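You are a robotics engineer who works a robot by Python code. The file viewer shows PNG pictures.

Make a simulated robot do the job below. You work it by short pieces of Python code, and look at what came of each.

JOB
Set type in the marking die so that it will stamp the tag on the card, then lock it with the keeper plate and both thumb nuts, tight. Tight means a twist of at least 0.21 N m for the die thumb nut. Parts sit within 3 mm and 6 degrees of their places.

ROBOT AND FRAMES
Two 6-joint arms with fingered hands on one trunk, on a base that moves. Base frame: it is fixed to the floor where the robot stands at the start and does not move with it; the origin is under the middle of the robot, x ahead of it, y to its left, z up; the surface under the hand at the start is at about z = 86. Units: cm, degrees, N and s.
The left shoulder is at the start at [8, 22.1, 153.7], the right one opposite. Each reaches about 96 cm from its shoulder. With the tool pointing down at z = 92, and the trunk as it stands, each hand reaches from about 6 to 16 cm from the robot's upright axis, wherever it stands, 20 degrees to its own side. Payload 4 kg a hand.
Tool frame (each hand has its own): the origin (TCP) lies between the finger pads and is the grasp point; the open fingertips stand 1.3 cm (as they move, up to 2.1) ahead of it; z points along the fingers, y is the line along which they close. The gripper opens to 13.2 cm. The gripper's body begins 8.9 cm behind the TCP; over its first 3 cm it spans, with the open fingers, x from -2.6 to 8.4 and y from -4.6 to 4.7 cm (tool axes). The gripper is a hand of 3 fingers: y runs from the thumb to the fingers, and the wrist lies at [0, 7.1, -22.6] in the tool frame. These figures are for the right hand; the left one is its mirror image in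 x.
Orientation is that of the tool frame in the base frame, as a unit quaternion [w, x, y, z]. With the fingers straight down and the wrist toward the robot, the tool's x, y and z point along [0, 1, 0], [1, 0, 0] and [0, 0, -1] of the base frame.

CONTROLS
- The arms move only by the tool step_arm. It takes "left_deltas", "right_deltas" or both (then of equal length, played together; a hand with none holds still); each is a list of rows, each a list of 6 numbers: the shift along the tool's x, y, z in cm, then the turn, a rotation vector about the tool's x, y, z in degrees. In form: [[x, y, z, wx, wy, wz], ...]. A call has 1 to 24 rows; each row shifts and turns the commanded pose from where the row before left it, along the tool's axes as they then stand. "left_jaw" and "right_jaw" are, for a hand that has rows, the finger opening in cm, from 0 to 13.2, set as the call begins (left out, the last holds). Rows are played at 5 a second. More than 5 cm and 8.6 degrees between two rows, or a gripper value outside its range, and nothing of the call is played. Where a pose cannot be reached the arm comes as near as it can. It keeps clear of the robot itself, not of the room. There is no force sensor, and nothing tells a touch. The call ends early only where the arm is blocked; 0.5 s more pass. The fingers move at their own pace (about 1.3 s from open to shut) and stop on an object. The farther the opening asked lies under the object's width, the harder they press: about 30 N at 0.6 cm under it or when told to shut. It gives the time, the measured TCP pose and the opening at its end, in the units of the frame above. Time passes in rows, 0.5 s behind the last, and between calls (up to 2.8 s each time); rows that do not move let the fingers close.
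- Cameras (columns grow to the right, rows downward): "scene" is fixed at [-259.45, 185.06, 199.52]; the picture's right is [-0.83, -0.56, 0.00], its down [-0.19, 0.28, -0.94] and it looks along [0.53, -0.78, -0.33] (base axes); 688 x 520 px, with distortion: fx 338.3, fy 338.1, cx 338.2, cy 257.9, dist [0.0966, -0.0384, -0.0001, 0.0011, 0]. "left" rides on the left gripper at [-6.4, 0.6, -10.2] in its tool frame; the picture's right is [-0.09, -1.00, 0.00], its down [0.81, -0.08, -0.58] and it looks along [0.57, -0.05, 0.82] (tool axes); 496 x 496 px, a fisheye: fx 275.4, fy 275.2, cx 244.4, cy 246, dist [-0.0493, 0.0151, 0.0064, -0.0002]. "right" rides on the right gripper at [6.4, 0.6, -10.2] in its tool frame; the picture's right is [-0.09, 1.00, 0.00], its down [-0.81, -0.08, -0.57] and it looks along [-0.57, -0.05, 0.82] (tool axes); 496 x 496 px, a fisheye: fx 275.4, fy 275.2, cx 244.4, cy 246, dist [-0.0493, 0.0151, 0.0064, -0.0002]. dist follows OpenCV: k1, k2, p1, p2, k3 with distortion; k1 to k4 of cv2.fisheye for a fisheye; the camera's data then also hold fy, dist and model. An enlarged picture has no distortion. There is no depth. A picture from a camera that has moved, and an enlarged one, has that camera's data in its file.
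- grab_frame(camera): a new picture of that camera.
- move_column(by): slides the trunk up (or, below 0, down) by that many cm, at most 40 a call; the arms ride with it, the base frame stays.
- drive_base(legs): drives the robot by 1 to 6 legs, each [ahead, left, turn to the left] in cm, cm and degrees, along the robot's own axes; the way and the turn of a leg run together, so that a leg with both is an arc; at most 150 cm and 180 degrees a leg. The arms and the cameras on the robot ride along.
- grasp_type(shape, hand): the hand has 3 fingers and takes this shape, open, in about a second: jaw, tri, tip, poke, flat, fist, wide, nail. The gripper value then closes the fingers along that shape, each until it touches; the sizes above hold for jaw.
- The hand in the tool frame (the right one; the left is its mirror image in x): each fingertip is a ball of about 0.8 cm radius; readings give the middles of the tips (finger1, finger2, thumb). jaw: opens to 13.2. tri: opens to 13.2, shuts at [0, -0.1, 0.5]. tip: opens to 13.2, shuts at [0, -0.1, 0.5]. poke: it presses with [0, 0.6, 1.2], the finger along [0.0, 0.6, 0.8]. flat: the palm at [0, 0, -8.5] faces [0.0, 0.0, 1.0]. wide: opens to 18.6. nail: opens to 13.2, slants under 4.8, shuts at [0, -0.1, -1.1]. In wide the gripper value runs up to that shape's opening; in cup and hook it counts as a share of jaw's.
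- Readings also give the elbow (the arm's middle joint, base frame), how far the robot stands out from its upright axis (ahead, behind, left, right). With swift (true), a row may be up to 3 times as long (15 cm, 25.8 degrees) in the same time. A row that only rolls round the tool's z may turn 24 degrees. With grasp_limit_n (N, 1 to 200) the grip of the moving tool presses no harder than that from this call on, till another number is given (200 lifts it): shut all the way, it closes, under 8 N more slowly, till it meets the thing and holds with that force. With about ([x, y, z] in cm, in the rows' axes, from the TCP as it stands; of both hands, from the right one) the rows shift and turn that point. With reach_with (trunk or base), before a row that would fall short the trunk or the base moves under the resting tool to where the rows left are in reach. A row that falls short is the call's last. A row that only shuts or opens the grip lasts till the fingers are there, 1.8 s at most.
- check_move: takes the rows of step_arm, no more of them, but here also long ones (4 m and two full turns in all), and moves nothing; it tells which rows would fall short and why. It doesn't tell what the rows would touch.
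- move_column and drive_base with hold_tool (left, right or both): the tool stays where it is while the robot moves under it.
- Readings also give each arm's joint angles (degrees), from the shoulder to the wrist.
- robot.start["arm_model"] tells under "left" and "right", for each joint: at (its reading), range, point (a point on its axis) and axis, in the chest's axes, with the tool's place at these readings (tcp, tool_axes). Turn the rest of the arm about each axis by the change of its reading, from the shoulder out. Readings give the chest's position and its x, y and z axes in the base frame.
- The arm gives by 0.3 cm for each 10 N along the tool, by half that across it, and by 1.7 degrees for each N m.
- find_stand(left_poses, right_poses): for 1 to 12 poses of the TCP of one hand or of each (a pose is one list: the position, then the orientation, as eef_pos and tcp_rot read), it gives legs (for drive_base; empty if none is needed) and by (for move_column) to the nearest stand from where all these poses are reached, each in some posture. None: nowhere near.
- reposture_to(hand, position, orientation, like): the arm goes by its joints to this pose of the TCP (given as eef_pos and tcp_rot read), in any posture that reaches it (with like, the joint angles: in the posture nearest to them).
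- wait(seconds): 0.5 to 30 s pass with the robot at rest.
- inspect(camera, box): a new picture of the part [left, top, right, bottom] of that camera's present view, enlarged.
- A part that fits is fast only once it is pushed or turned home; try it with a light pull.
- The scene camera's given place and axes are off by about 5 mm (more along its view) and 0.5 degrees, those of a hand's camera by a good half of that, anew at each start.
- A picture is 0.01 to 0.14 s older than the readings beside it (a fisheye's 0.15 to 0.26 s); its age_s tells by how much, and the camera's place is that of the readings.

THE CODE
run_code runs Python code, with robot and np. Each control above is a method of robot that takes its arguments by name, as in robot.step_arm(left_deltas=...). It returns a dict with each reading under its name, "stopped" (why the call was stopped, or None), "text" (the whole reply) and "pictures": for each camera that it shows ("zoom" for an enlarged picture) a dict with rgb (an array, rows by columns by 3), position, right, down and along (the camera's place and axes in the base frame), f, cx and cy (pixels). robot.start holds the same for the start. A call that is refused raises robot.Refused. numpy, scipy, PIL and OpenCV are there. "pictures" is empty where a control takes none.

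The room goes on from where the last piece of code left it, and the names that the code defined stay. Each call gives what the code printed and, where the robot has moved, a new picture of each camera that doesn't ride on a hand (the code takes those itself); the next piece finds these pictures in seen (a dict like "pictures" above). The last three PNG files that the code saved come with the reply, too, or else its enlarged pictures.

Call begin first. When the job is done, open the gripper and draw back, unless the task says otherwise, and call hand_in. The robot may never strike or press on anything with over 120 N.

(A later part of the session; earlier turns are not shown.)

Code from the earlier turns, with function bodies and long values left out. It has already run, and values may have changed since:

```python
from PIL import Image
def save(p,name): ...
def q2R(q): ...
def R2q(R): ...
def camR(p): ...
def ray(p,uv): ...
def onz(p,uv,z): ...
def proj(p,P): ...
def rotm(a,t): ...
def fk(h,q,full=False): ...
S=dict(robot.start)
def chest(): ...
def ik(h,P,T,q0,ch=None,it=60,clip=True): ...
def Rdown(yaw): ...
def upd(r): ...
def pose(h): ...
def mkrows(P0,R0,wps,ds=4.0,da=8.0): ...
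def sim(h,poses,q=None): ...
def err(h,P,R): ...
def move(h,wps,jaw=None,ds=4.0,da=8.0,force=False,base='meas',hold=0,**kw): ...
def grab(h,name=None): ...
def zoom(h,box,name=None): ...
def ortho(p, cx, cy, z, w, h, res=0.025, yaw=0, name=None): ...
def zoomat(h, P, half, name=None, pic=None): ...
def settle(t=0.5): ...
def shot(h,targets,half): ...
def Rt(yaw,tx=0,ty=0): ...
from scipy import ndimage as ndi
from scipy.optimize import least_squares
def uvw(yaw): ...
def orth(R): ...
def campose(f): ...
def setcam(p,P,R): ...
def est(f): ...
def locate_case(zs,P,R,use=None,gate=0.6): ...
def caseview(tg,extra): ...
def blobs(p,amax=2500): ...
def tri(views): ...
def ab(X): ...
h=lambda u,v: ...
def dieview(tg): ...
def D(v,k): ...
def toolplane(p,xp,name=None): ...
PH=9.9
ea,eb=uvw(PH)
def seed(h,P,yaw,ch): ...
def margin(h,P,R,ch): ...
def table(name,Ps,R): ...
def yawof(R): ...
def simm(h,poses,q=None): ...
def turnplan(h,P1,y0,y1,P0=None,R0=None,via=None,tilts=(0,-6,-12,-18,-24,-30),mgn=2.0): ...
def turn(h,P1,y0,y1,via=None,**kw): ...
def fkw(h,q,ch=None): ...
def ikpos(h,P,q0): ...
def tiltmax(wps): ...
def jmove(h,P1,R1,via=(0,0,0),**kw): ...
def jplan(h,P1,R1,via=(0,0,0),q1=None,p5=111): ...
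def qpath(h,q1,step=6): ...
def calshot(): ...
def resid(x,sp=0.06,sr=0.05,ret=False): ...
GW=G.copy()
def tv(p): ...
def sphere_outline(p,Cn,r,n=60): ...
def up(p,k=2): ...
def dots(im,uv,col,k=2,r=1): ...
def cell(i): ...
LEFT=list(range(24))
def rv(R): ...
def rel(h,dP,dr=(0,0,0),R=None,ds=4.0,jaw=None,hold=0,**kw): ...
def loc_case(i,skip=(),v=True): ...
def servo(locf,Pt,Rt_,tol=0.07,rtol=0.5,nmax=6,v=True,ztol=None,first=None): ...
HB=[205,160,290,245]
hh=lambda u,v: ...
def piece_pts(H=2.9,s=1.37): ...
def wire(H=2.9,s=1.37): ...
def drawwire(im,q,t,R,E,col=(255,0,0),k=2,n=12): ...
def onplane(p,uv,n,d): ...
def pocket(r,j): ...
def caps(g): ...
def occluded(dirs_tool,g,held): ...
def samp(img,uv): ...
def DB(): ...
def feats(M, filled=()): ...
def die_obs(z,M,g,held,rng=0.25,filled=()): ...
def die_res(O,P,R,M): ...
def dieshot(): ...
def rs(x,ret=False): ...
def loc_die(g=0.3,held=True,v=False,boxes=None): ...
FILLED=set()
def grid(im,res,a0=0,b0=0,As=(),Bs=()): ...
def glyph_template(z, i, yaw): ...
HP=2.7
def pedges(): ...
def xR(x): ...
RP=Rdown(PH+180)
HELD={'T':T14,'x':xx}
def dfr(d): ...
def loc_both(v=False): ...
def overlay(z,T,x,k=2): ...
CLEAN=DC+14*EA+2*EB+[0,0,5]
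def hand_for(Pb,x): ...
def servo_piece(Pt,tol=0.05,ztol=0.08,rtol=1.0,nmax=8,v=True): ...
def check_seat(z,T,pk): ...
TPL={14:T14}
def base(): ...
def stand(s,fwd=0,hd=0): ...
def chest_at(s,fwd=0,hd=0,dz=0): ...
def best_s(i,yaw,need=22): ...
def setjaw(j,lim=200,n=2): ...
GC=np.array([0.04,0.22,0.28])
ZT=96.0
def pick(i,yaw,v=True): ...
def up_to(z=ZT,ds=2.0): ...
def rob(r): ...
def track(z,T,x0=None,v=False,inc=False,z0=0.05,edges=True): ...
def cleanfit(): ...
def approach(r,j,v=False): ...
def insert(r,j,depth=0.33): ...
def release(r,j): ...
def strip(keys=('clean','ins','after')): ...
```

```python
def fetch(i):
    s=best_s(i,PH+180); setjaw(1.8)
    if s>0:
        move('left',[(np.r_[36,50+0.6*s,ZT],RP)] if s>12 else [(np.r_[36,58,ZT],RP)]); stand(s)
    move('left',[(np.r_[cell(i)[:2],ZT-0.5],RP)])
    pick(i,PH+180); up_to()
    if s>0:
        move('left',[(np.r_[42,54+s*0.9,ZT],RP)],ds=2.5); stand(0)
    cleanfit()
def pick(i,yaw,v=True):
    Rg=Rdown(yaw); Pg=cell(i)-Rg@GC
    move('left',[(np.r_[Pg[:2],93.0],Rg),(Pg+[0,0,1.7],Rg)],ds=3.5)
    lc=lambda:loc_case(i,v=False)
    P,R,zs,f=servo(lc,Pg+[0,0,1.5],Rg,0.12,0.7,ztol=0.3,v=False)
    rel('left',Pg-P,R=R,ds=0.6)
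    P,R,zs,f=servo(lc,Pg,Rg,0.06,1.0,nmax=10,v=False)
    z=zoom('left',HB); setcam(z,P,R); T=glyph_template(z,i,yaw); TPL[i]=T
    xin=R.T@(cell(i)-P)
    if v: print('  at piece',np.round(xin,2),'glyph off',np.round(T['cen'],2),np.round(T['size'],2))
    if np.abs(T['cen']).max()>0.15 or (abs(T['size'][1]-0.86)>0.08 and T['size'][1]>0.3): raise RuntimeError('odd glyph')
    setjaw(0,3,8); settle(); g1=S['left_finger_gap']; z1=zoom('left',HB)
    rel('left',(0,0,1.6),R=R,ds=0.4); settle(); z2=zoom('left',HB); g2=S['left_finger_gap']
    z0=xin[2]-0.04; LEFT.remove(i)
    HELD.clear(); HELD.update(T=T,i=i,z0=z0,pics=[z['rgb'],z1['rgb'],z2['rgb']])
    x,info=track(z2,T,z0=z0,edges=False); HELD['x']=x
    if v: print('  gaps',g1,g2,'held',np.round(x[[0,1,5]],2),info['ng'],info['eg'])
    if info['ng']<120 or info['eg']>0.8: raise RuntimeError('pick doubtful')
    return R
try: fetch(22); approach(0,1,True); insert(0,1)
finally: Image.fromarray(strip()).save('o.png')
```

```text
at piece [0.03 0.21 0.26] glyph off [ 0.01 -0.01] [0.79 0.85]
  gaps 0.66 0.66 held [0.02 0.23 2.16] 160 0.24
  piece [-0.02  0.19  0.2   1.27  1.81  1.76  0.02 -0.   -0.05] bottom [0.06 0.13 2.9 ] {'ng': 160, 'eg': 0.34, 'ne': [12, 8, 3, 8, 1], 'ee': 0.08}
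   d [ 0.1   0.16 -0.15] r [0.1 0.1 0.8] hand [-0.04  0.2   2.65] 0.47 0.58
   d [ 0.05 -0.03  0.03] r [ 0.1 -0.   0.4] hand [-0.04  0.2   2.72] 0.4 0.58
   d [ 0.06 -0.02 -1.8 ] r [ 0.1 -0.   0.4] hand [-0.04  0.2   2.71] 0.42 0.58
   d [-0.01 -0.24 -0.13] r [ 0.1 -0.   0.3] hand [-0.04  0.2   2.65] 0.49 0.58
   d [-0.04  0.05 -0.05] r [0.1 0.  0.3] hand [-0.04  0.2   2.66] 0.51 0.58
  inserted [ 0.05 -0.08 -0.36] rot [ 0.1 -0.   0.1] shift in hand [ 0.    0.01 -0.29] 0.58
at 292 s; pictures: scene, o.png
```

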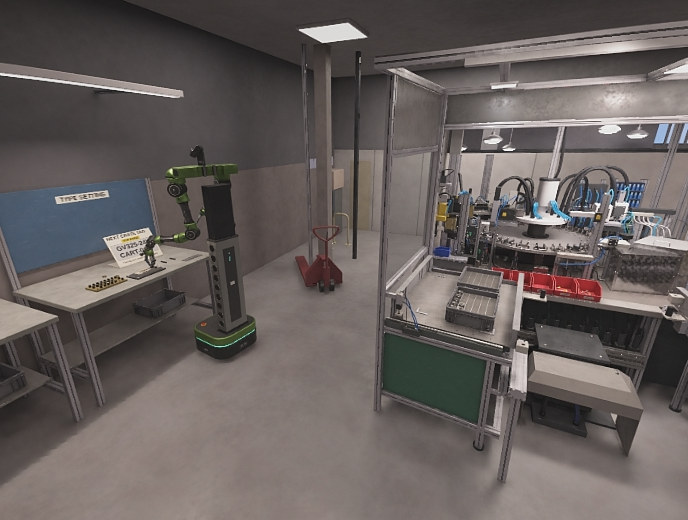

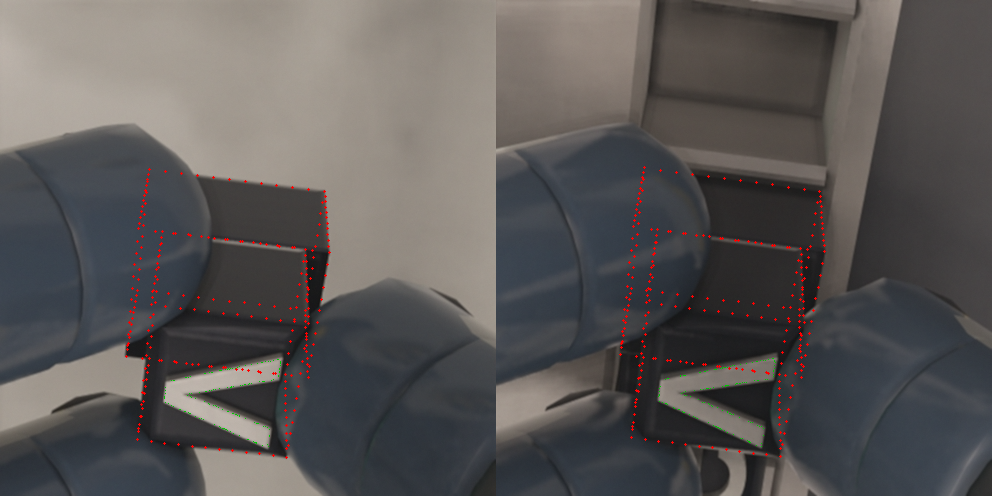

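```python
rowsim=[]
def do(i,r,j):
    print('piece',i,'->',r,j)
    try: fetch(i); approach(r,j); insert(r,j); release(r,j)
    finally:
        s_=strip(); 
        if s_.shape[1]<1488: s_=np.pad(s_,((0,0),(0,1488-s_.shape[1]),(0,0)))
        rowsim.append(s_); Image.fromarray(np.vstack(rowsim[-4:])).save('o.png')
def strip(keys=('clean','ins','after')):
    L=[HELD[k] for k in keys if k in HELD]
    return np.hstack(L if L else HELD['pics'])
release(0,1); rowsim.append(strip())
do(6,0,2); do(5,0,3)
```

```text
seat (array([-0.01,  0.02,  0.  ]), 0.2, 160, 0.73)
piece 6 -> 0 2
  at piece [0.05 0.17 0.27] glyph off [ 0.02 -0.02] [0.59 0.85]
  gaps 0.38 0.41 held [0.02 0.14 1.04] 160 0.15
  piece [-0.01  0.16  0.23  0.47  0.32  1.25  0.02  0.   -0.14] bottom [0.   0.14 2.93] {'ng': 160, 'eg': 0.16, 'ne': [12, 8, 3, 8, 1], 'ee': 0.06}
Traceback (most recent call last):
  File "code59", line 14, in <module>
    do(6,0,2); do(5,0,3)
    ~~^^^^^^^
  File "code59", line 5, in do
    try: fetch(i); approach(r,j); insert(r,j); release(r,j)
                                  ~~~~~~^^^^^
  File "code57", line 15, in insert
    Pb,Rb=loc_both(); e=DB().T@(Pb-pk); dx=HELD['x']-x0
          ~~~~~~~~^^
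  File "code50", line 50, in loc_both
    if info['ng']<110 or info['eg']>0.8: raise RuntimeError('lost the piece %s %s'%(x,info))
                                         ^^^^^^^^^^^^^^^^^^^^^^^^^^^^^^^^^^^^^^^^^^^^^^^^^^^
RuntimeError: lost the piece [-0.03  0.1   0.23  0.47  0.32  3.75  0.02  0.   -0.14] {'ng': 9, 'eg': 1.03, 'ne': [0, 0, 0, 0, 0], 'ee': None}
at 329 s; pictures: scene, o.png
```

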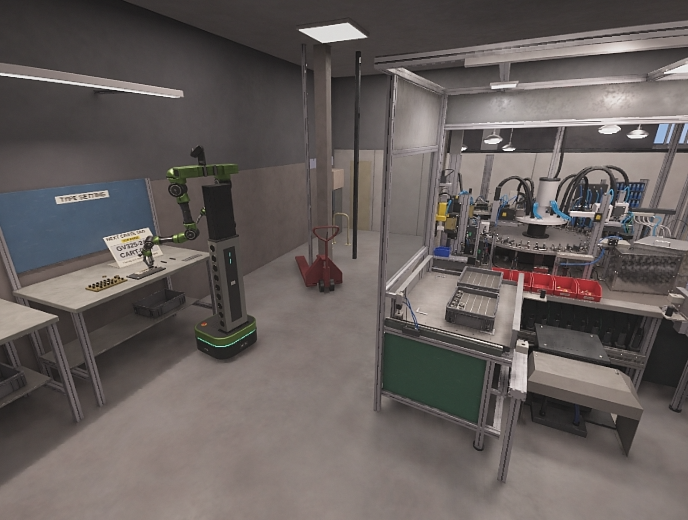

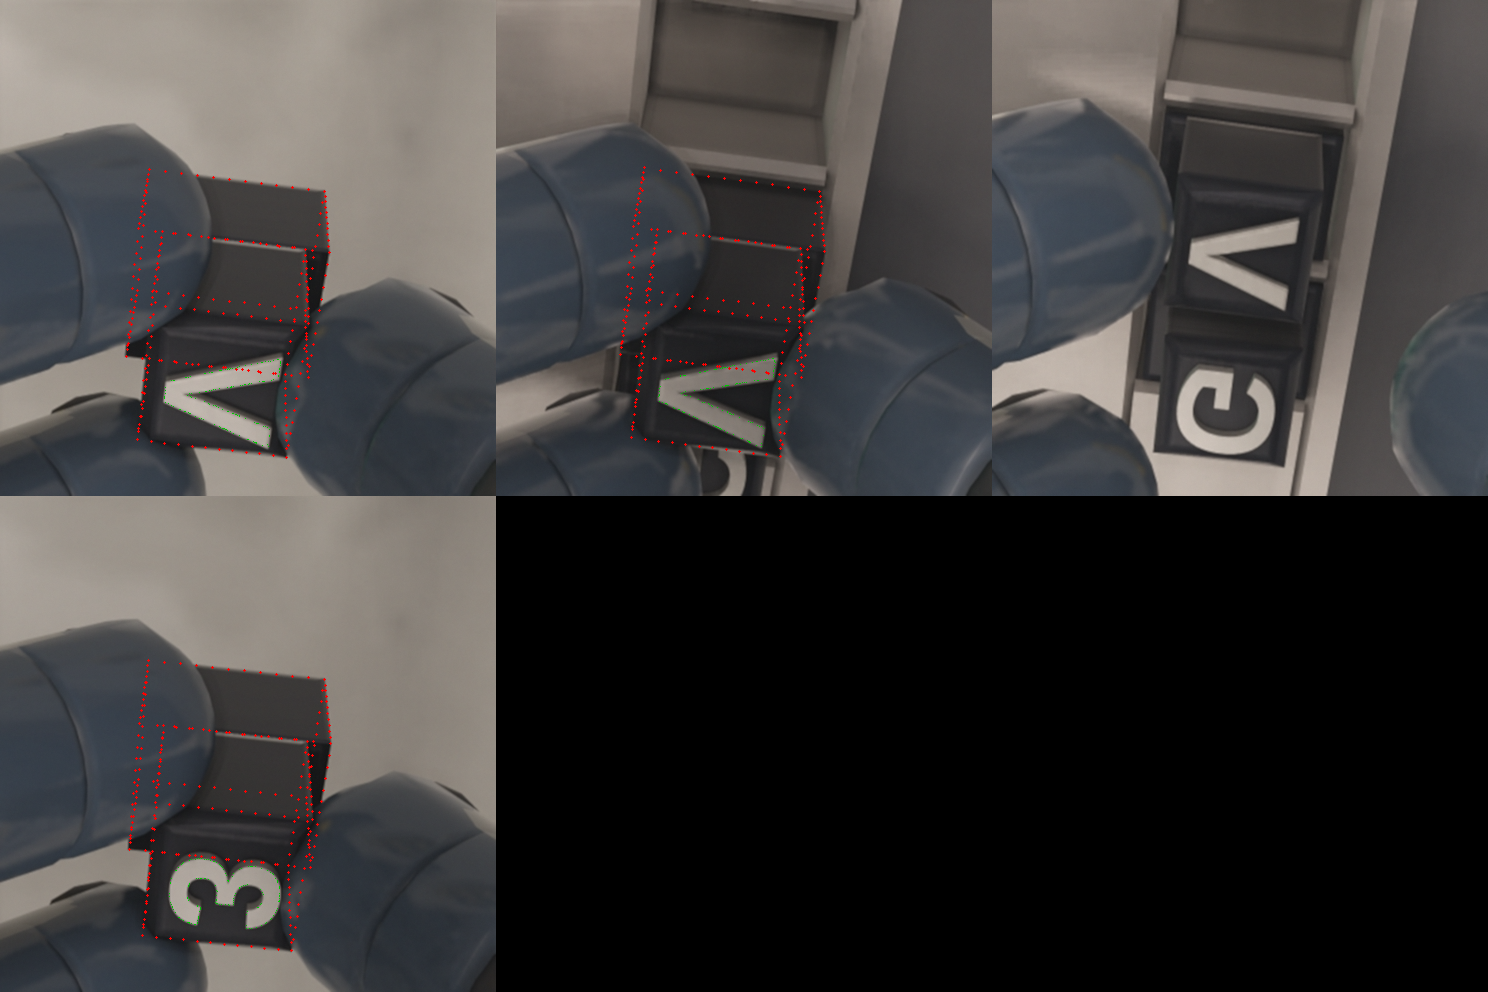

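```python
print(S['left_finger_gap'],S['left_fingertips'],dfr(HELD['P']-pocket(0,2)))
Image.fromarray(np.hstack([HELD['z']['rgb'],HELD['zs'][0]['rgb'],HELD['f']['rgb']])).save('o.png')
```

```text
0.47 [[-1.14, 1.3, 0.62], [1.16, 0.77, 0.51], [0.05, -1.01, 0.36]] [ 0.16 -0.04  2.64]
at 329 s; pictures: o.png
```

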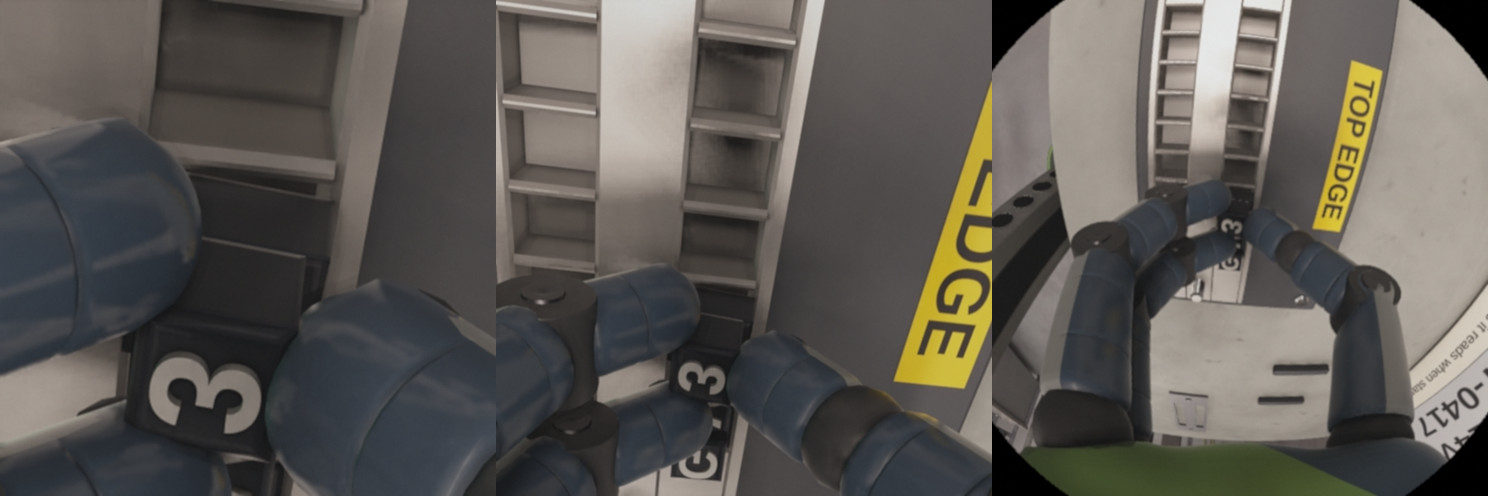

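```python
z=HELD['z']
for z0 in (-0.2,-0.1,0,0.1,0.2):
    x,info=track(z,HELD['T'],z0=z0,edges=False); print(z0,np.round(x[:6],2),info['eg'],info['ng'])
rel('left',(0,0,1.0),R=HELD['R'],ds=0.25); settle(); z=zoom('left',HB,'z1.png'); print(S['left_finger_gap'],S['left_fingertips'])
```

```text
-0.2 [-0.26  0.33 -0.2   0.   -0.    5.72] 0.7 160
-0.1 [-0.2   0.32 -0.1   0.   -0.    5.98] 0.54 160
0 [-0.14  0.32  0.    0.    0.    6.1 ] 0.59 160
0.1 [-0.08  0.32  0.1   0.    0.    6.1 ] 0.53 160
0.2 [-0.01  0.31  0.2   0.    0.    6.01] 0.58 160
0.58 [[-1.19, 1.21, 0.49], [1.16, 0.77, 0.51], [0.05, -1.17, 0.27]]
at 331 s; pictures: scene, z1.png
```

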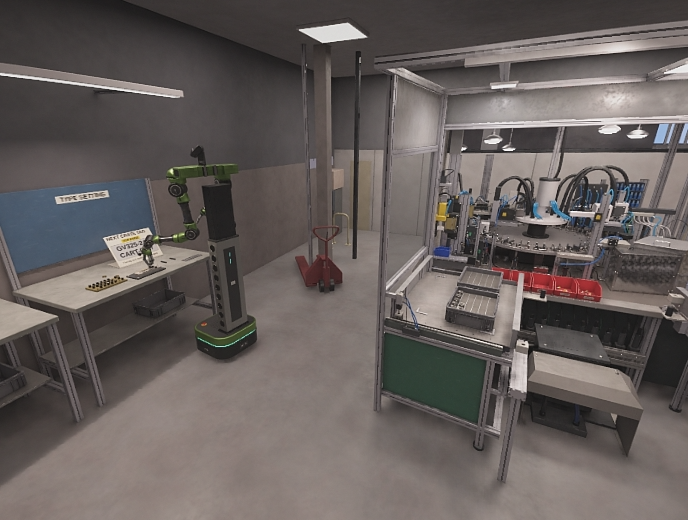

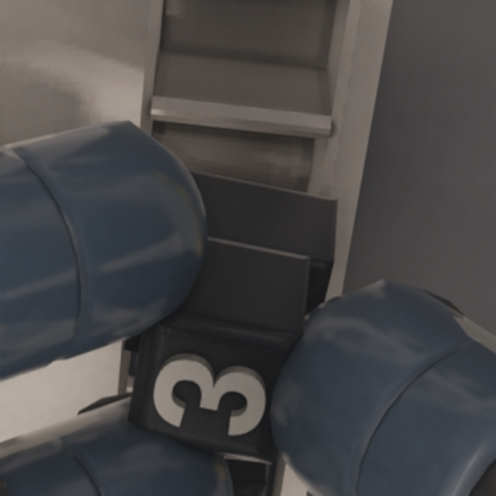

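```python
up_to(95.0,1.0); HELD['z0']=0.12
cleanfit(); Image.fromarray(overlay(zoom('left',HB),HELD['T'],HELD['x'])).save('o.png')
```

```text
piece [-0.02  0.29  0.14  3.92  0.09  7.62  0.02  0.   -0.02] bottom [0.   0.1  2.83] {'ng': 160, 'eg': 0.2, 'ne': [12, 8, 2, 4, 0], 'ee': 0.04}
at 334 s; pictures: scene, o.png
```

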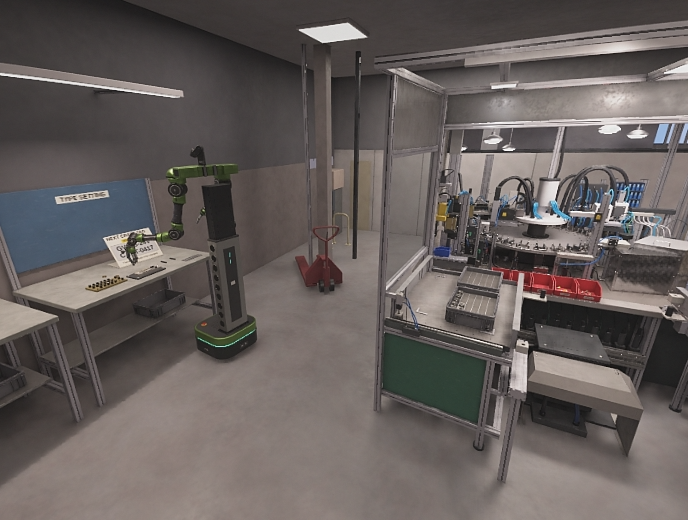

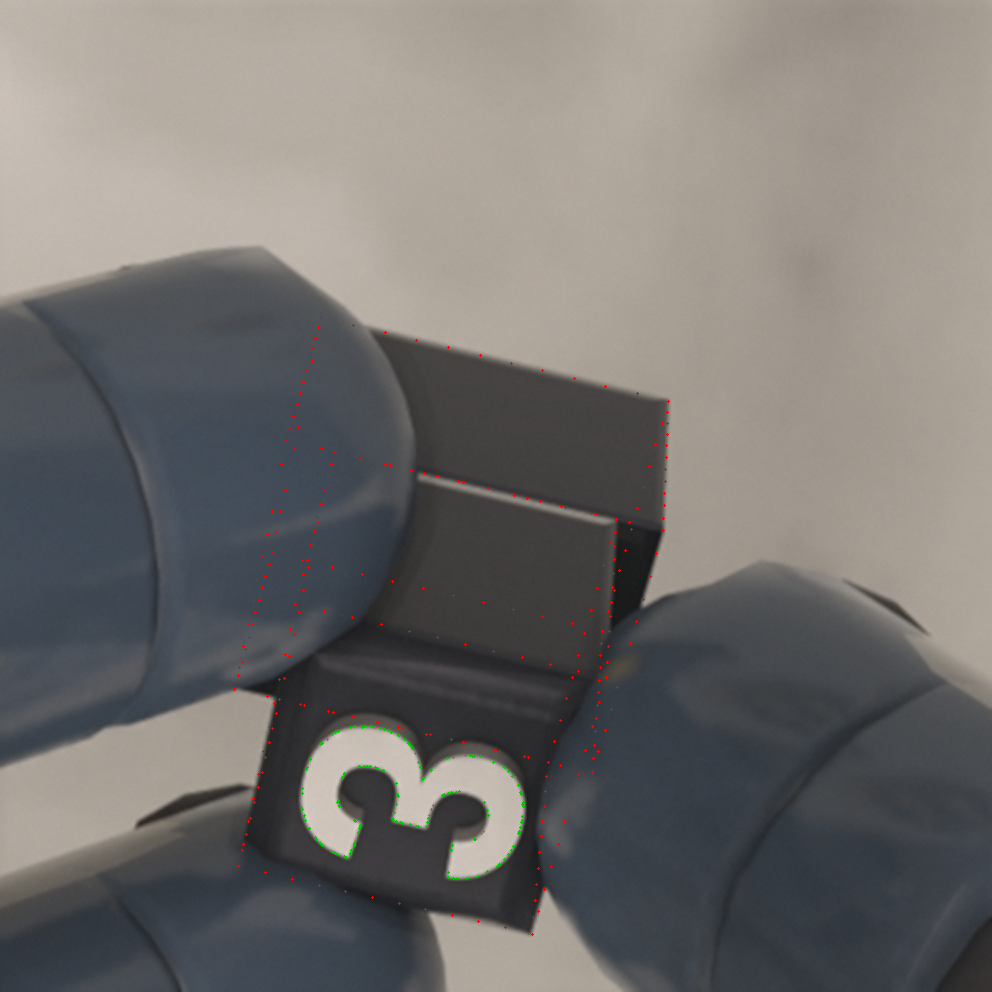

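```python
def approach(r,j,v=False):
    pk=pocket(r,j); x0=HELD['x'].copy()
    move('left',[hand_for(pk+[0,0,2.4],HELD['x'])],ds=2.5)
    servo_piece(pk+[0,0,2.0],tol=0.08,ztol=0.3,rtol=0.8,v=v)
    if np.abs((HELD['x']-x0)[:2]).max()>0.06: raise RuntimeError('piece shifted in the hand %s'%(HELD['x']-x0))
    servo_piece(pk+[0,0,1.1],tol=0.12,ztol=0.25,rtol=1.5,v=v)
    servo_piece(pk+[0,0,0.4],tol=0.08,ztol=0.15,rtol=1.2,v=v)
    fine(r,j,v)
    if np.abs((HELD['x']-x0)[:2]).max()>0.06: raise RuntimeError('piece shifted in the hand %s'%(HELD['x']-x0))
def fine(r,j,v=False,hov=0.13):
    pk=pocket(r,j); m=None
    for n in range(1,16):
        Pb,Rb=loc_both(); d=pk+[0,0,hov]-Pb; dd=DB().T@d
        m=d.copy() if m is None else m+max(1/n,0.4)*(d-m)
        if v: print('   fine',dfr(d),dfr(m),np.round(HELD['x'][[0,1,5]],2))
        if n>=2 and np.abs(dd[:2]).max()<0.045 and -0.05<d[2]<0.1 and np.abs(DB().T@m)[:2].max()<0.05: HELD['d']=d; HELD['m']=m; return
        u=m.copy()
        if np.linalg.norm(u)<0.06: u[2]+=0.055*(1 if d[2]>0 else -1)
        rel('left',u,R=HELD['R']); m=m-u
    raise RuntimeError('fine servo')
def insert(r,j,depth=0.34,hov=0.13):
    pk=pocket(r,j); x0=HELD['x'].copy()
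    def look(tag):
        Pb,Rb=loc_both(); e=DB().T@(Pb-pk); dx=HELD['x']-x0
        print('  ',tag,np.round(e,2),'rot',np.round(rv(RP@Rb.T),1),'shift in hand',np.round(dx[[0,1,5]],2),S['left_finger_gap'])
        HELD['ins']=overlay(HELD['z'],HELD['T'],HELD['x'],1); return e,dx
    for attempt in range(4):
        m=HELD['m']; rel('left',m*[1,1,0]+[0,0,0.5*(m[2]+HELD['d'][2])-hov-0.19],R=HELD['R'])
        e,dx=look('step1')
        if abs(dx[0])>0.05 or abs(dx[1])>0.07: raise RuntimeError('insert doubtful')
        if np.abs(e[:2]).max()<0.11: break
        rel('left',(0,0,0.35),R=HELD['R']); fine(r,j)
    else: raise RuntimeError('no entry')
    rel('left',DB()@np.r_[-0.6*e[:2],min(-0.08,-depth-e[2])],R=HELD['R'])
    e,dx=look('step2')
    if e[2]>-0.22 or abs(dx[0])>0.05 or abs(dx[1])>0.1 or np.abs(e[:2]).max()>0.2: raise RuntimeError('insert doubtful')
try: approach(0,2,True); insert(0,2)
finally: Image.fromarray(strip()).save('o.png')
```

```text
d [ 0.    0.15 -0.33] r [0.  0.1 0.2] hand [-0.02  0.29  7.65] 0.19 0.67
   d [ 0.01 -0.06  0.05] r [0.  0.  0.2] hand [-0.02  0.29  7.66] 0.18 0.67
   d [-0.01 -0.06 -0.86] r [0.  0.1 0.2] hand [-0.02  0.29  7.63] 0.18 0.67
   d [-0.02 -0.05 -0.11] r [0.  0.1 0.2] hand [-0.02  0.29  7.68] 0.18 0.67
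   d [-0.02 -0.05 -0.81] r [0.  0.1 0.2] hand [-0.02  0.29  7.68] 0.18 0.67
   d [0.05 0.07 0.07] r [0.  0.1 0.3] hand [-0.02  0.29  7.74] 0.19 0.67
   fine [ 0.05  0.07 -0.2 ] [ 0.05  0.07 -0.2 ] [-0.02  0.29  7.7 ]
   fine [ 0.03 -0.05 -0.06] [ 0.02 -0.03 -0.03] [-0.02  0.29  7.75]
   fine [-0.02 -0.01  0.03] [-0.01 -0.01  0.04] [-0.02  0.29  7.71]
   step1 [ 0.05 -0.03 -0.25] rot [-0.   0.1  0.2] shift in hand [ 0.   -0.   -0.01] 0.67
   step2 [ 0.03  0.01 -0.3 ] rot [-0.   0.1 -0.2] shift in hand [-0.   -0.   -0.42] 0.68
at 346 s; pictures: scene, o.png
```

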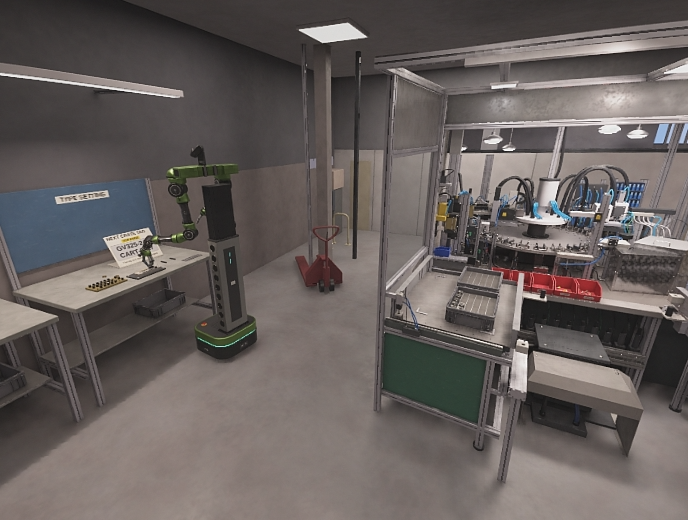

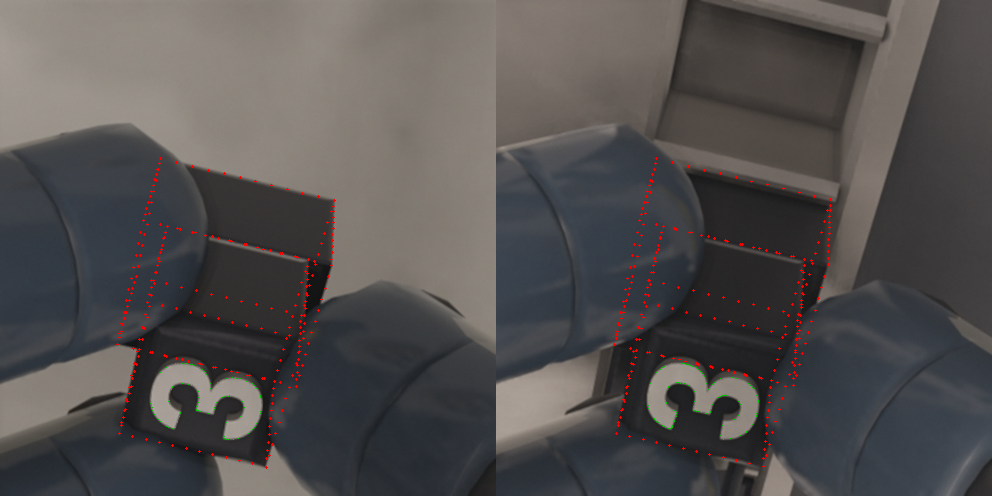

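```python
rowsim=[]
release(0,2); rowsim.append(strip())
do(5,0,3); do(9,0,4)
```

```text
seat (array([-0.01,  0.06,  0.  ]), -0.2, 160, 0.17)
piece 5 -> 0 3
  at piece [0.07 0.23 0.29] glyph off [ 0.02 -0.02] [0.59 0.85]
  gaps 0.59 0.6 held [ 0.05  0.2  -9.12] 160 0.2
  piece [-0.11  0.54  0.24  3.5  -5.13 15.22 -0.01  0.01 -0.06] bottom [-0.33  0.35  2.92] {'ng': 25, 'eg': 0.69, 'ne': [2, 4, 1, 1, 0], 'ee': 1.37}
Traceback (most recent call last):
  File "code64", line 4, in <module>
    do(5,0,3); do(9,0,4)
    ~~^^^^^^^
  File "code59", line 5, in do
    try: fetch(i); approach(r,j); insert(r,j); release(r,j)
         ~~~~~^^^
  File "code58", line 10, in fetch
    cleanfit()
    ~~~~~~~~^^
  File "code56", line 55, in cleanfit
    if info['ng']<120 or info['eg']>0.6 or info['ne'][0]<4 or info['ne'][1]<4 or info['ee']>0.6: raise RuntimeError('clean fit doubtful')
                                                                                                 ^^^^^^^^^^^^^^^^^^^^^^^^^^^^^^^^^^^^^^^^
RuntimeError: clean fit doubtful
at 375 s; pictures: scene, o.png
```

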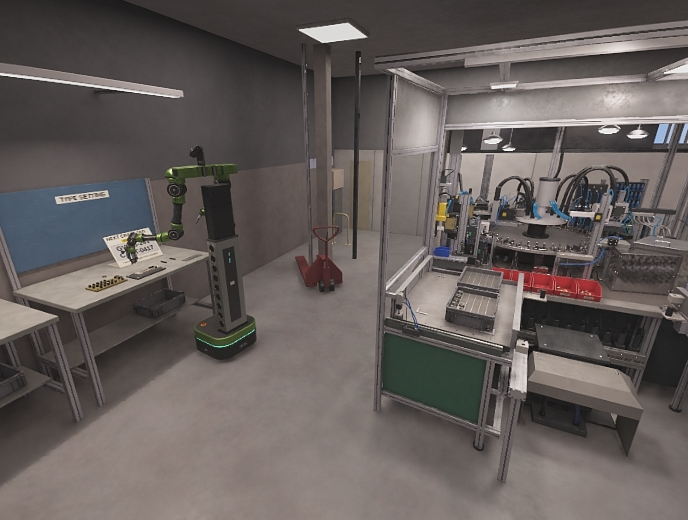

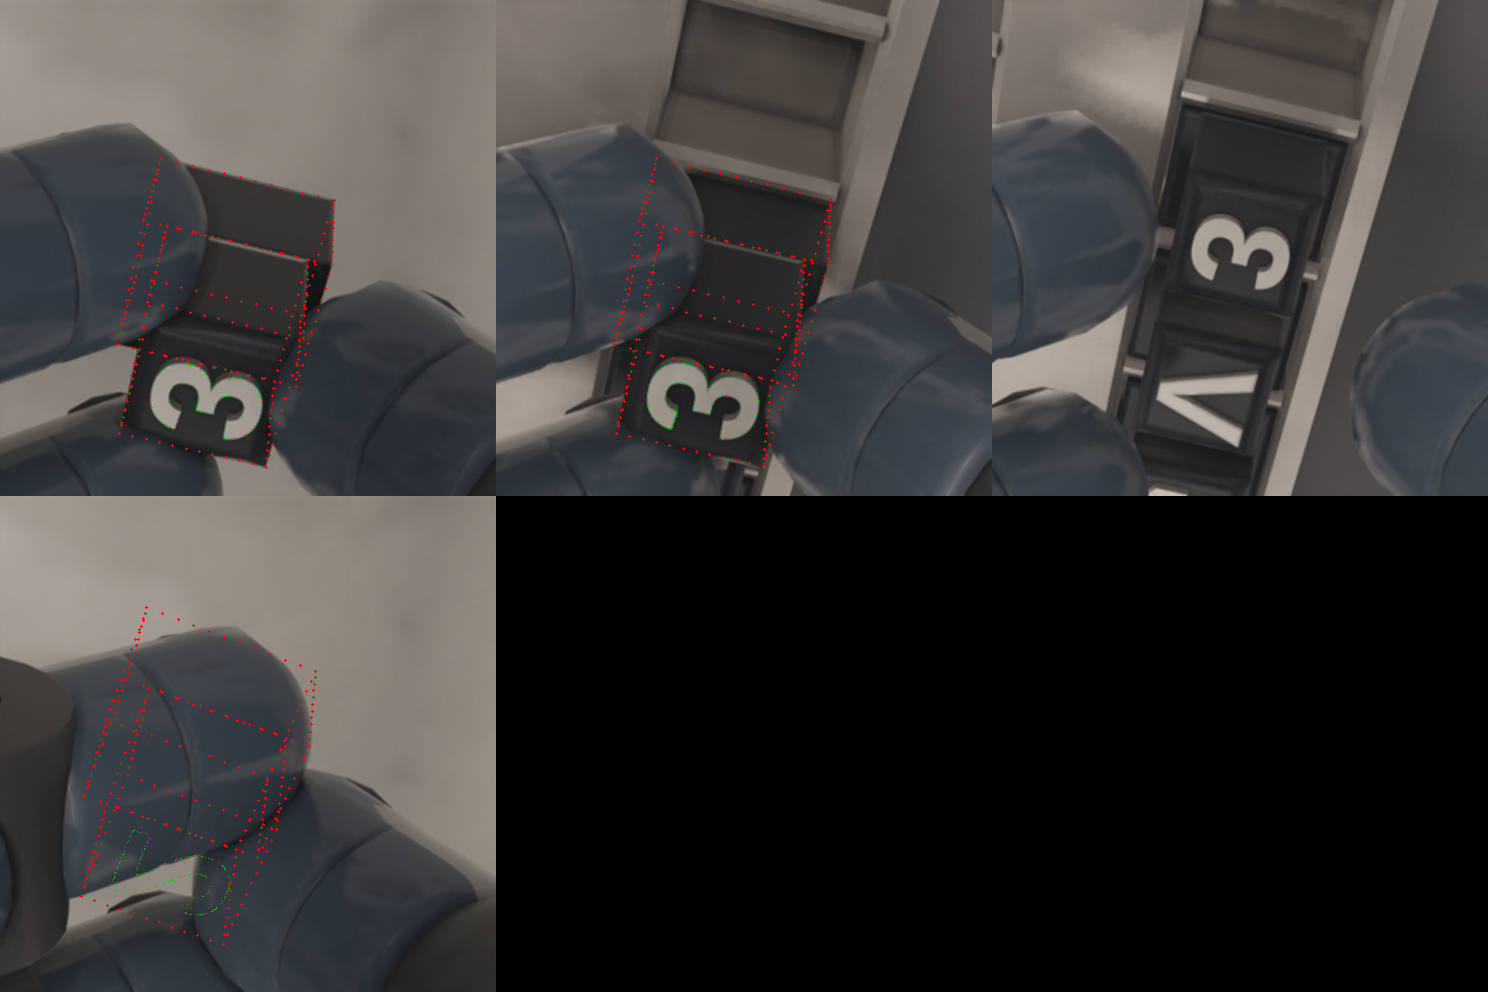

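```python
Image.fromarray(np.hstack(HELD['pics'])).save('o.png')
setjaw(6.0)
s1=zoom('scene',[80,255,170,300],'z1.png')
move('left',[(np.r_[42,60,100],RP)]); settle(); f=grab('left','l.png')
```

```text
at 380 s; pictures: scene, o.png, z1.png, l.png
```

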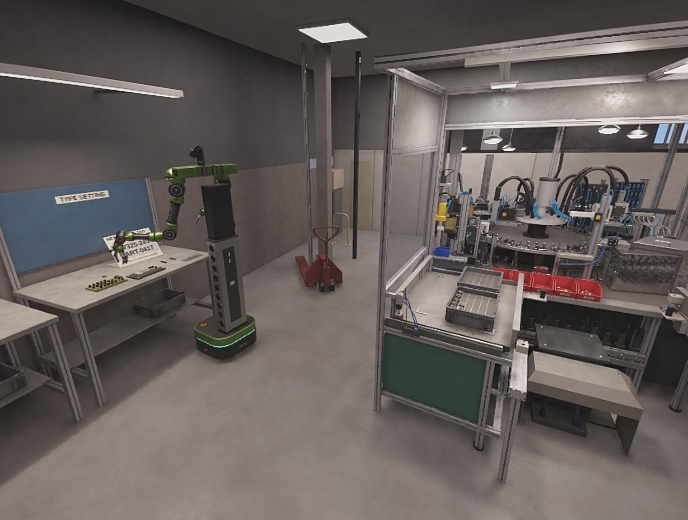

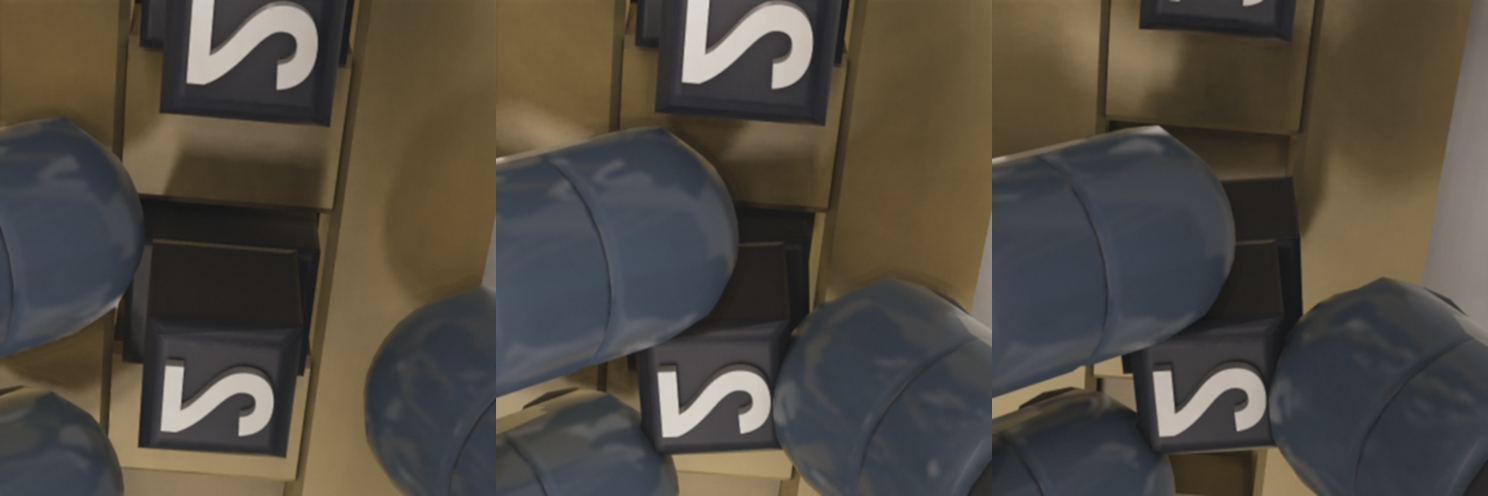

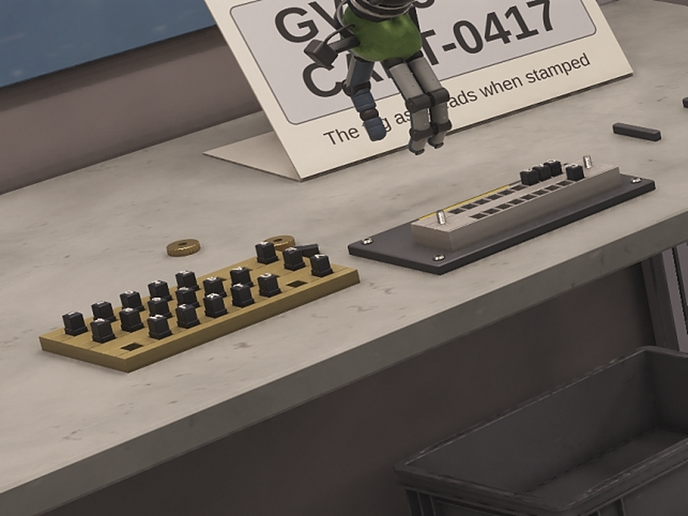

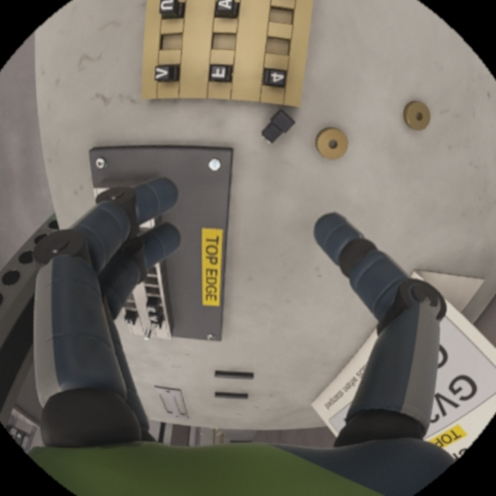

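```python
z=zoomat('left',(44,62,86.7),3,'z1.png',f); LY=[(f,z,est(f))]
setjaw(1.8); stand(8)
GC=np.array([0.04,0.2,0.12]); i=4; yaw=PH+180
Rg=Rdown(yaw); Pg=cell(i)-Rg@GC
move('left',[(np.r_[Pg[:2],96.0],Rg),(Pg+[0,0,1.7],Rg)],ds=3.5)
lc=lambda:loc_case(i,v=False)
P,R,zs,f=servo(lc,Pg+[0,0,1.5],Rg,0.12,0.7,ztol=0.3,v=False)
rel('left',Pg-P,R=R,ds=0.6)
P,R,zs,f=servo(lc,Pg,Rg,0.06,1.0,nmax=10,v=False)
z=zoom('left',HB); setcam(z,P,R); T=glyph_template(z,i,yaw); TPL[i]=T; xin=R.T@(cell(i)-P); print(xin)
ims=[]
def peek(tag):
    settle(); z=zoom('left',HB); x,info=track(z,T,z0=xin[2]-0.04,edges=False); ims.append(z['rgb'])
    print(tag,S['left_finger_gap'],S['left_fingertips'],np.round(x[[0,1,5]],2),info['eg'])
setjaw(0.8,6,4); peek('0.8')
setjaw(0.45,6,5); peek('0.45')
rel('left',(0,0,0.6),R=R,ds=0.3); peek('up .6')
Image.fromarray(np.hstack(ims)).save('o.png')
```

```text
[0.05 0.19 0.11]
0.8 0.72 [[-1.24, 1.24, 0.54], [1.17, 1.24, 0.48], [0.0, -1.31, 0.47]] [ 0.01  0.21 -4.1 ] 0.15
0.45 0.81 [[-1.12, 1.06, 0.47], [1.17, 1.24, 0.48], [-0.01, -1.17, 0.28]] [ 0.06  0.27 -5.51] 0.41
up .6 0.82 [[-1.12, 1.06, 0.47], [1.17, 1.24, 0.48], [0.06, -0.99, 0.25]] [ 0.07  0.28 -5.89] 0.41
at 398 s; pictures: scene, z1.png, o.png
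```

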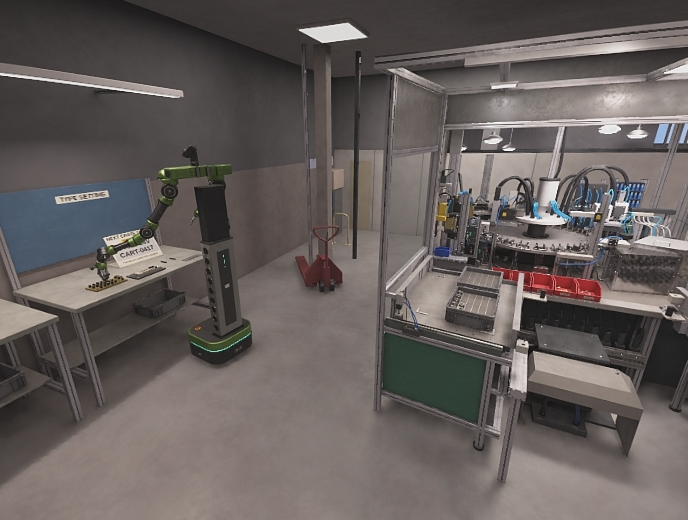

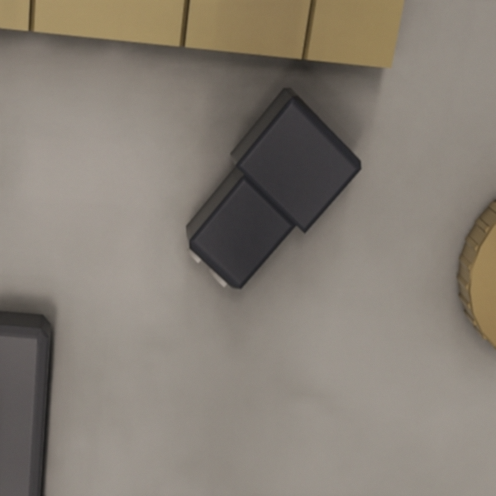

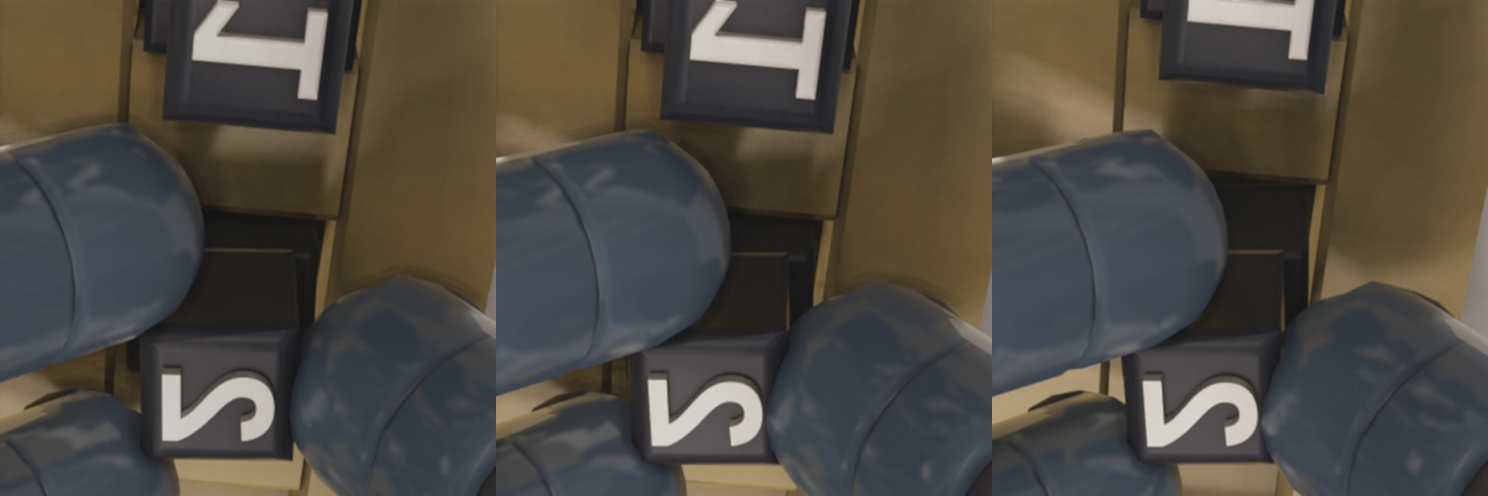

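```python
ims=[]
rel('left',(0,0,0.7),R=R,ds=0.3); peek('up 1.3')
for k in range(3):
    upd(robot.step_arm(left_deltas=[[0,0,-1.0,0,0,0],[0,0,1.0,0,0,0]]*3)); settle(3); peek('wiggle')
Image.fromarray(np.hstack(ims[::3]+ims[1:2])).save('o.png')
```

```text
up 1.3 0.9 [[-1.14, 1.11, 0.5], [1.19, 1.17, 0.38], [0.07, -1.06, 0.31]] [ 0.02  0.28 -9.55] 0.38
wiggle 0.73 [[-1.14, 1.11, 0.5], [1.19, 1.17, 0.38], [-0.02, -1.0, 0.4]] [ -0.02   0.24 -10.93] 0.28
wiggle 0.57 [[-1.14, 1.11, 0.5], [1.23, 1.08, 0.45], [0.03, -1.0, 0.43]] [ -0.02   0.31 -10.04] 0.32
wiggle 0.56 [[-1.14, 1.11, 0.5], [1.18, 1.06, 0.55], [0.03, -1.0, 0.43]] [ -0.02   0.31 -10.17] 0.34
at 415 s; pictures: scene, o.png
```

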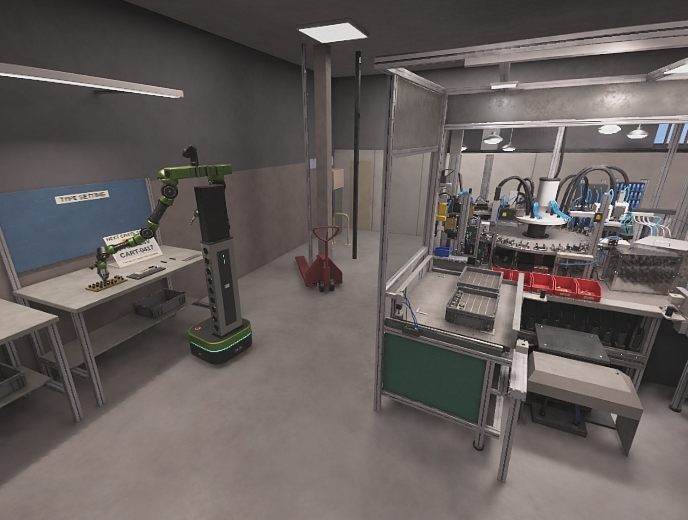

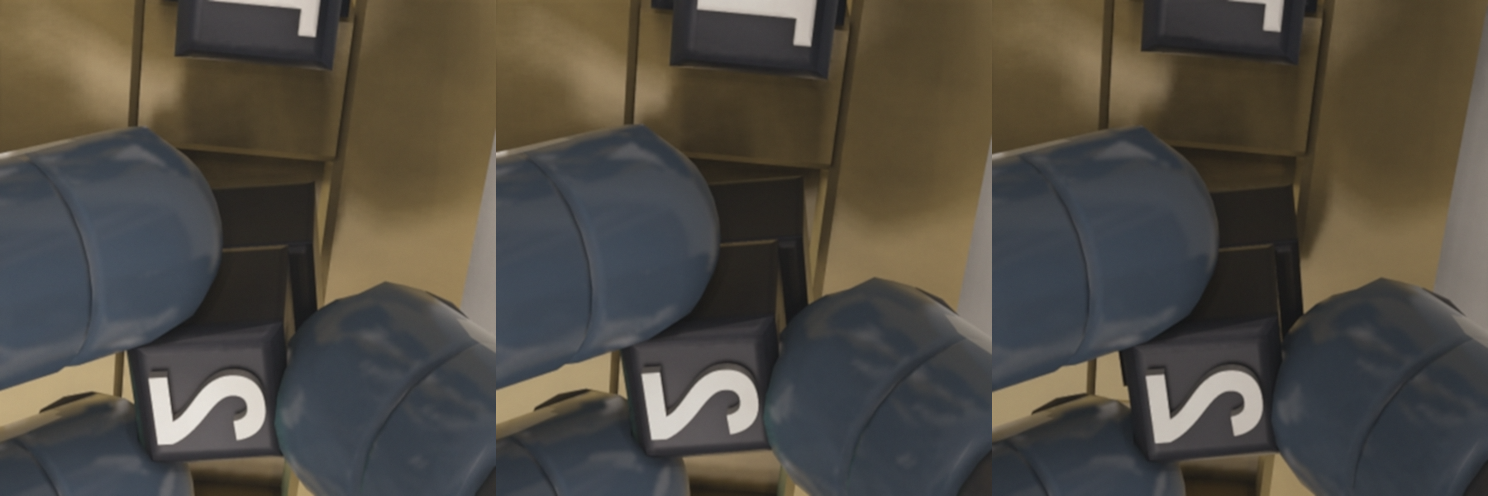

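```python
ims=[]
setjaw(0,3,5); peek('shut 3N')
for k in range(3):
    upd(robot.step_arm(left_deltas=[[0,0,-1.0,0,0,0],[0,0,1.0,0,0,0]]*3)); settle(4); peek('wiggle')
Image.fromarray(np.hstack(ims[:2]+ims[3:])).save('o.png')
```

```text
shut 3N 0.74 [[-1.14, 1.12, 0.41], [1.18, 1.16, 0.49], [-0.02, -1.11, 0.4]] [ -0.     0.3  -10.79] 0.23
wiggle 0.74 [[-1.14, 1.12, 0.41], [1.18, 1.16, 0.49], [-0.02, -1.11, 0.4]] [ -0.     0.3  -10.84] 0.24
wiggle 0.74 [[-1.14, 1.12, 0.41], [1.18, 1.16, 0.49], [-0.02, -1.11, 0.4]] [ -0.    0.3 -10.9] 0.22
wiggle 0.74 [[-1.14, 1.12, 0.41], [1.18, 1.16, 0.49], [-0.02, -1.11, 0.4]] [ -0.     0.3  -10.96] 0.23
at 435 s; pictures: scene, o.png
```

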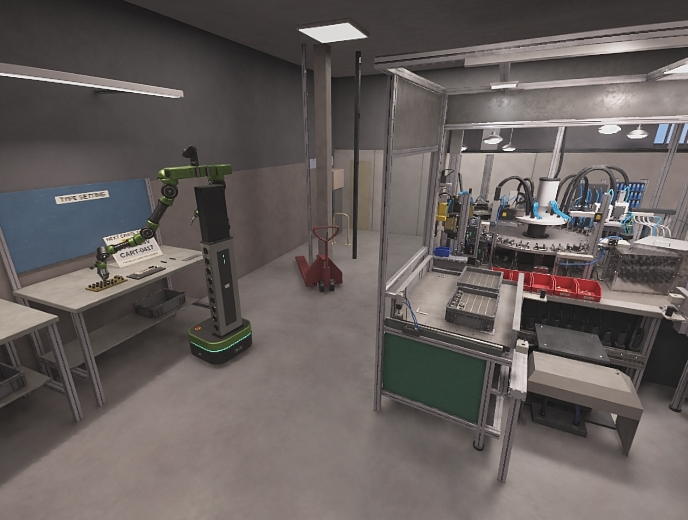

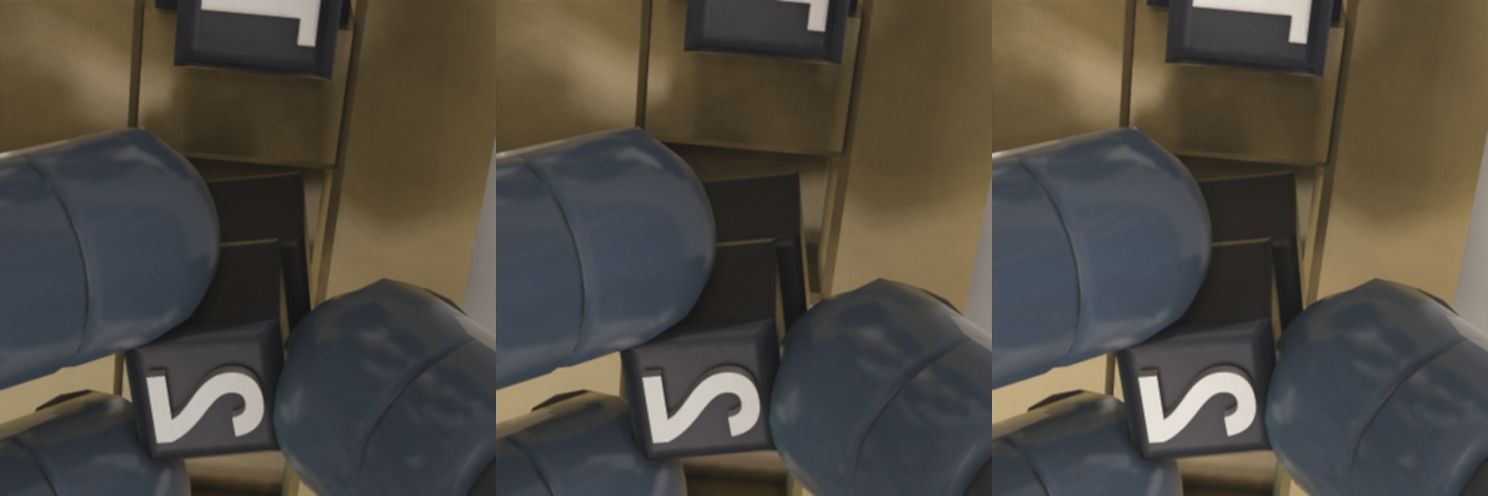

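```python
LEFT.remove(4); HELD.clear(); HELD.update(T=T,i=4,z0=xin[2]-0.04,pics=ims[:3]); HELD['x']=track(zoom('left',HB),T,z0=HELD['z0'],edges=False)[0]
def still(tag=''):
    z=zoom('left',HB); x,info=track(z,HELD['T'],HELD['x'],inc=True); d=x-HELD['x']
    if info['ng']<110 or info['eg']>0.9 or np.abs(d[:2]).max()>0.04 or abs(d[5])>2: print('  ',tag,'moved',np.round(d[[0,1,5]],2),info['ng'],info['eg'],S['left_finger_gap'])
    if info['ng']<110 or info['eg']>1.5: save(z,'lost.png'); raise RuntimeError('piece lost or shifted at '+tag)
    HELD['x']=x
def carry(s):
    up_to(94.3,1.0); still('up')
    if s>0:
        move('left',[(np.r_[47,53+s*0.95,94.3],RP)],ds=1.8); still('mid'); stand(0); still('drive')
    cleanfit()
def cleanfit():
    move('left',[(np.r_[CLEAN[:2],94.5],RP)],ds=1.8); settle(); z=zoom('left',HB)
    x,info=track(z,HELD['T'],z0=HELD['z0'],v=True); HELD.update(x=x,info=info,clean=overlay(z,HELD['T'],x,1))
    if info['ng']<120 or info['eg']>0.6 or info['ne'][0]<4 or info['ne'][1]<4 or info['ee']>0.6: raise RuntimeError('clean fit doubtful')
try: carry(8); approach(0,3); insert(0,3,depth=0.27)
finally: Image.fromarray(strip()).save('o.png')
```

```text
piece [ -0.03   0.29   0.07   1.65   0.96 -11.18   0.03   0.    -0.33] bottom [0.01 0.21 2.77] {'ng': 160, 'eg': 0.18, 'ne': [12, 8, 4, 8, 2], 'ee': 0.23}
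   step1 [ 0.04  0.07 -0.27] rot [ 0.2  0.3 -0. ] shift in hand [-0.01  0.    0.38] 0.74
   step2 [ 0.03  0.07 -0.27] rot [ 0.2  0.3 -0. ] shift in hand [-0.01  0.    0.37] 0.74
at 459 s; pictures: scene, o.png
```

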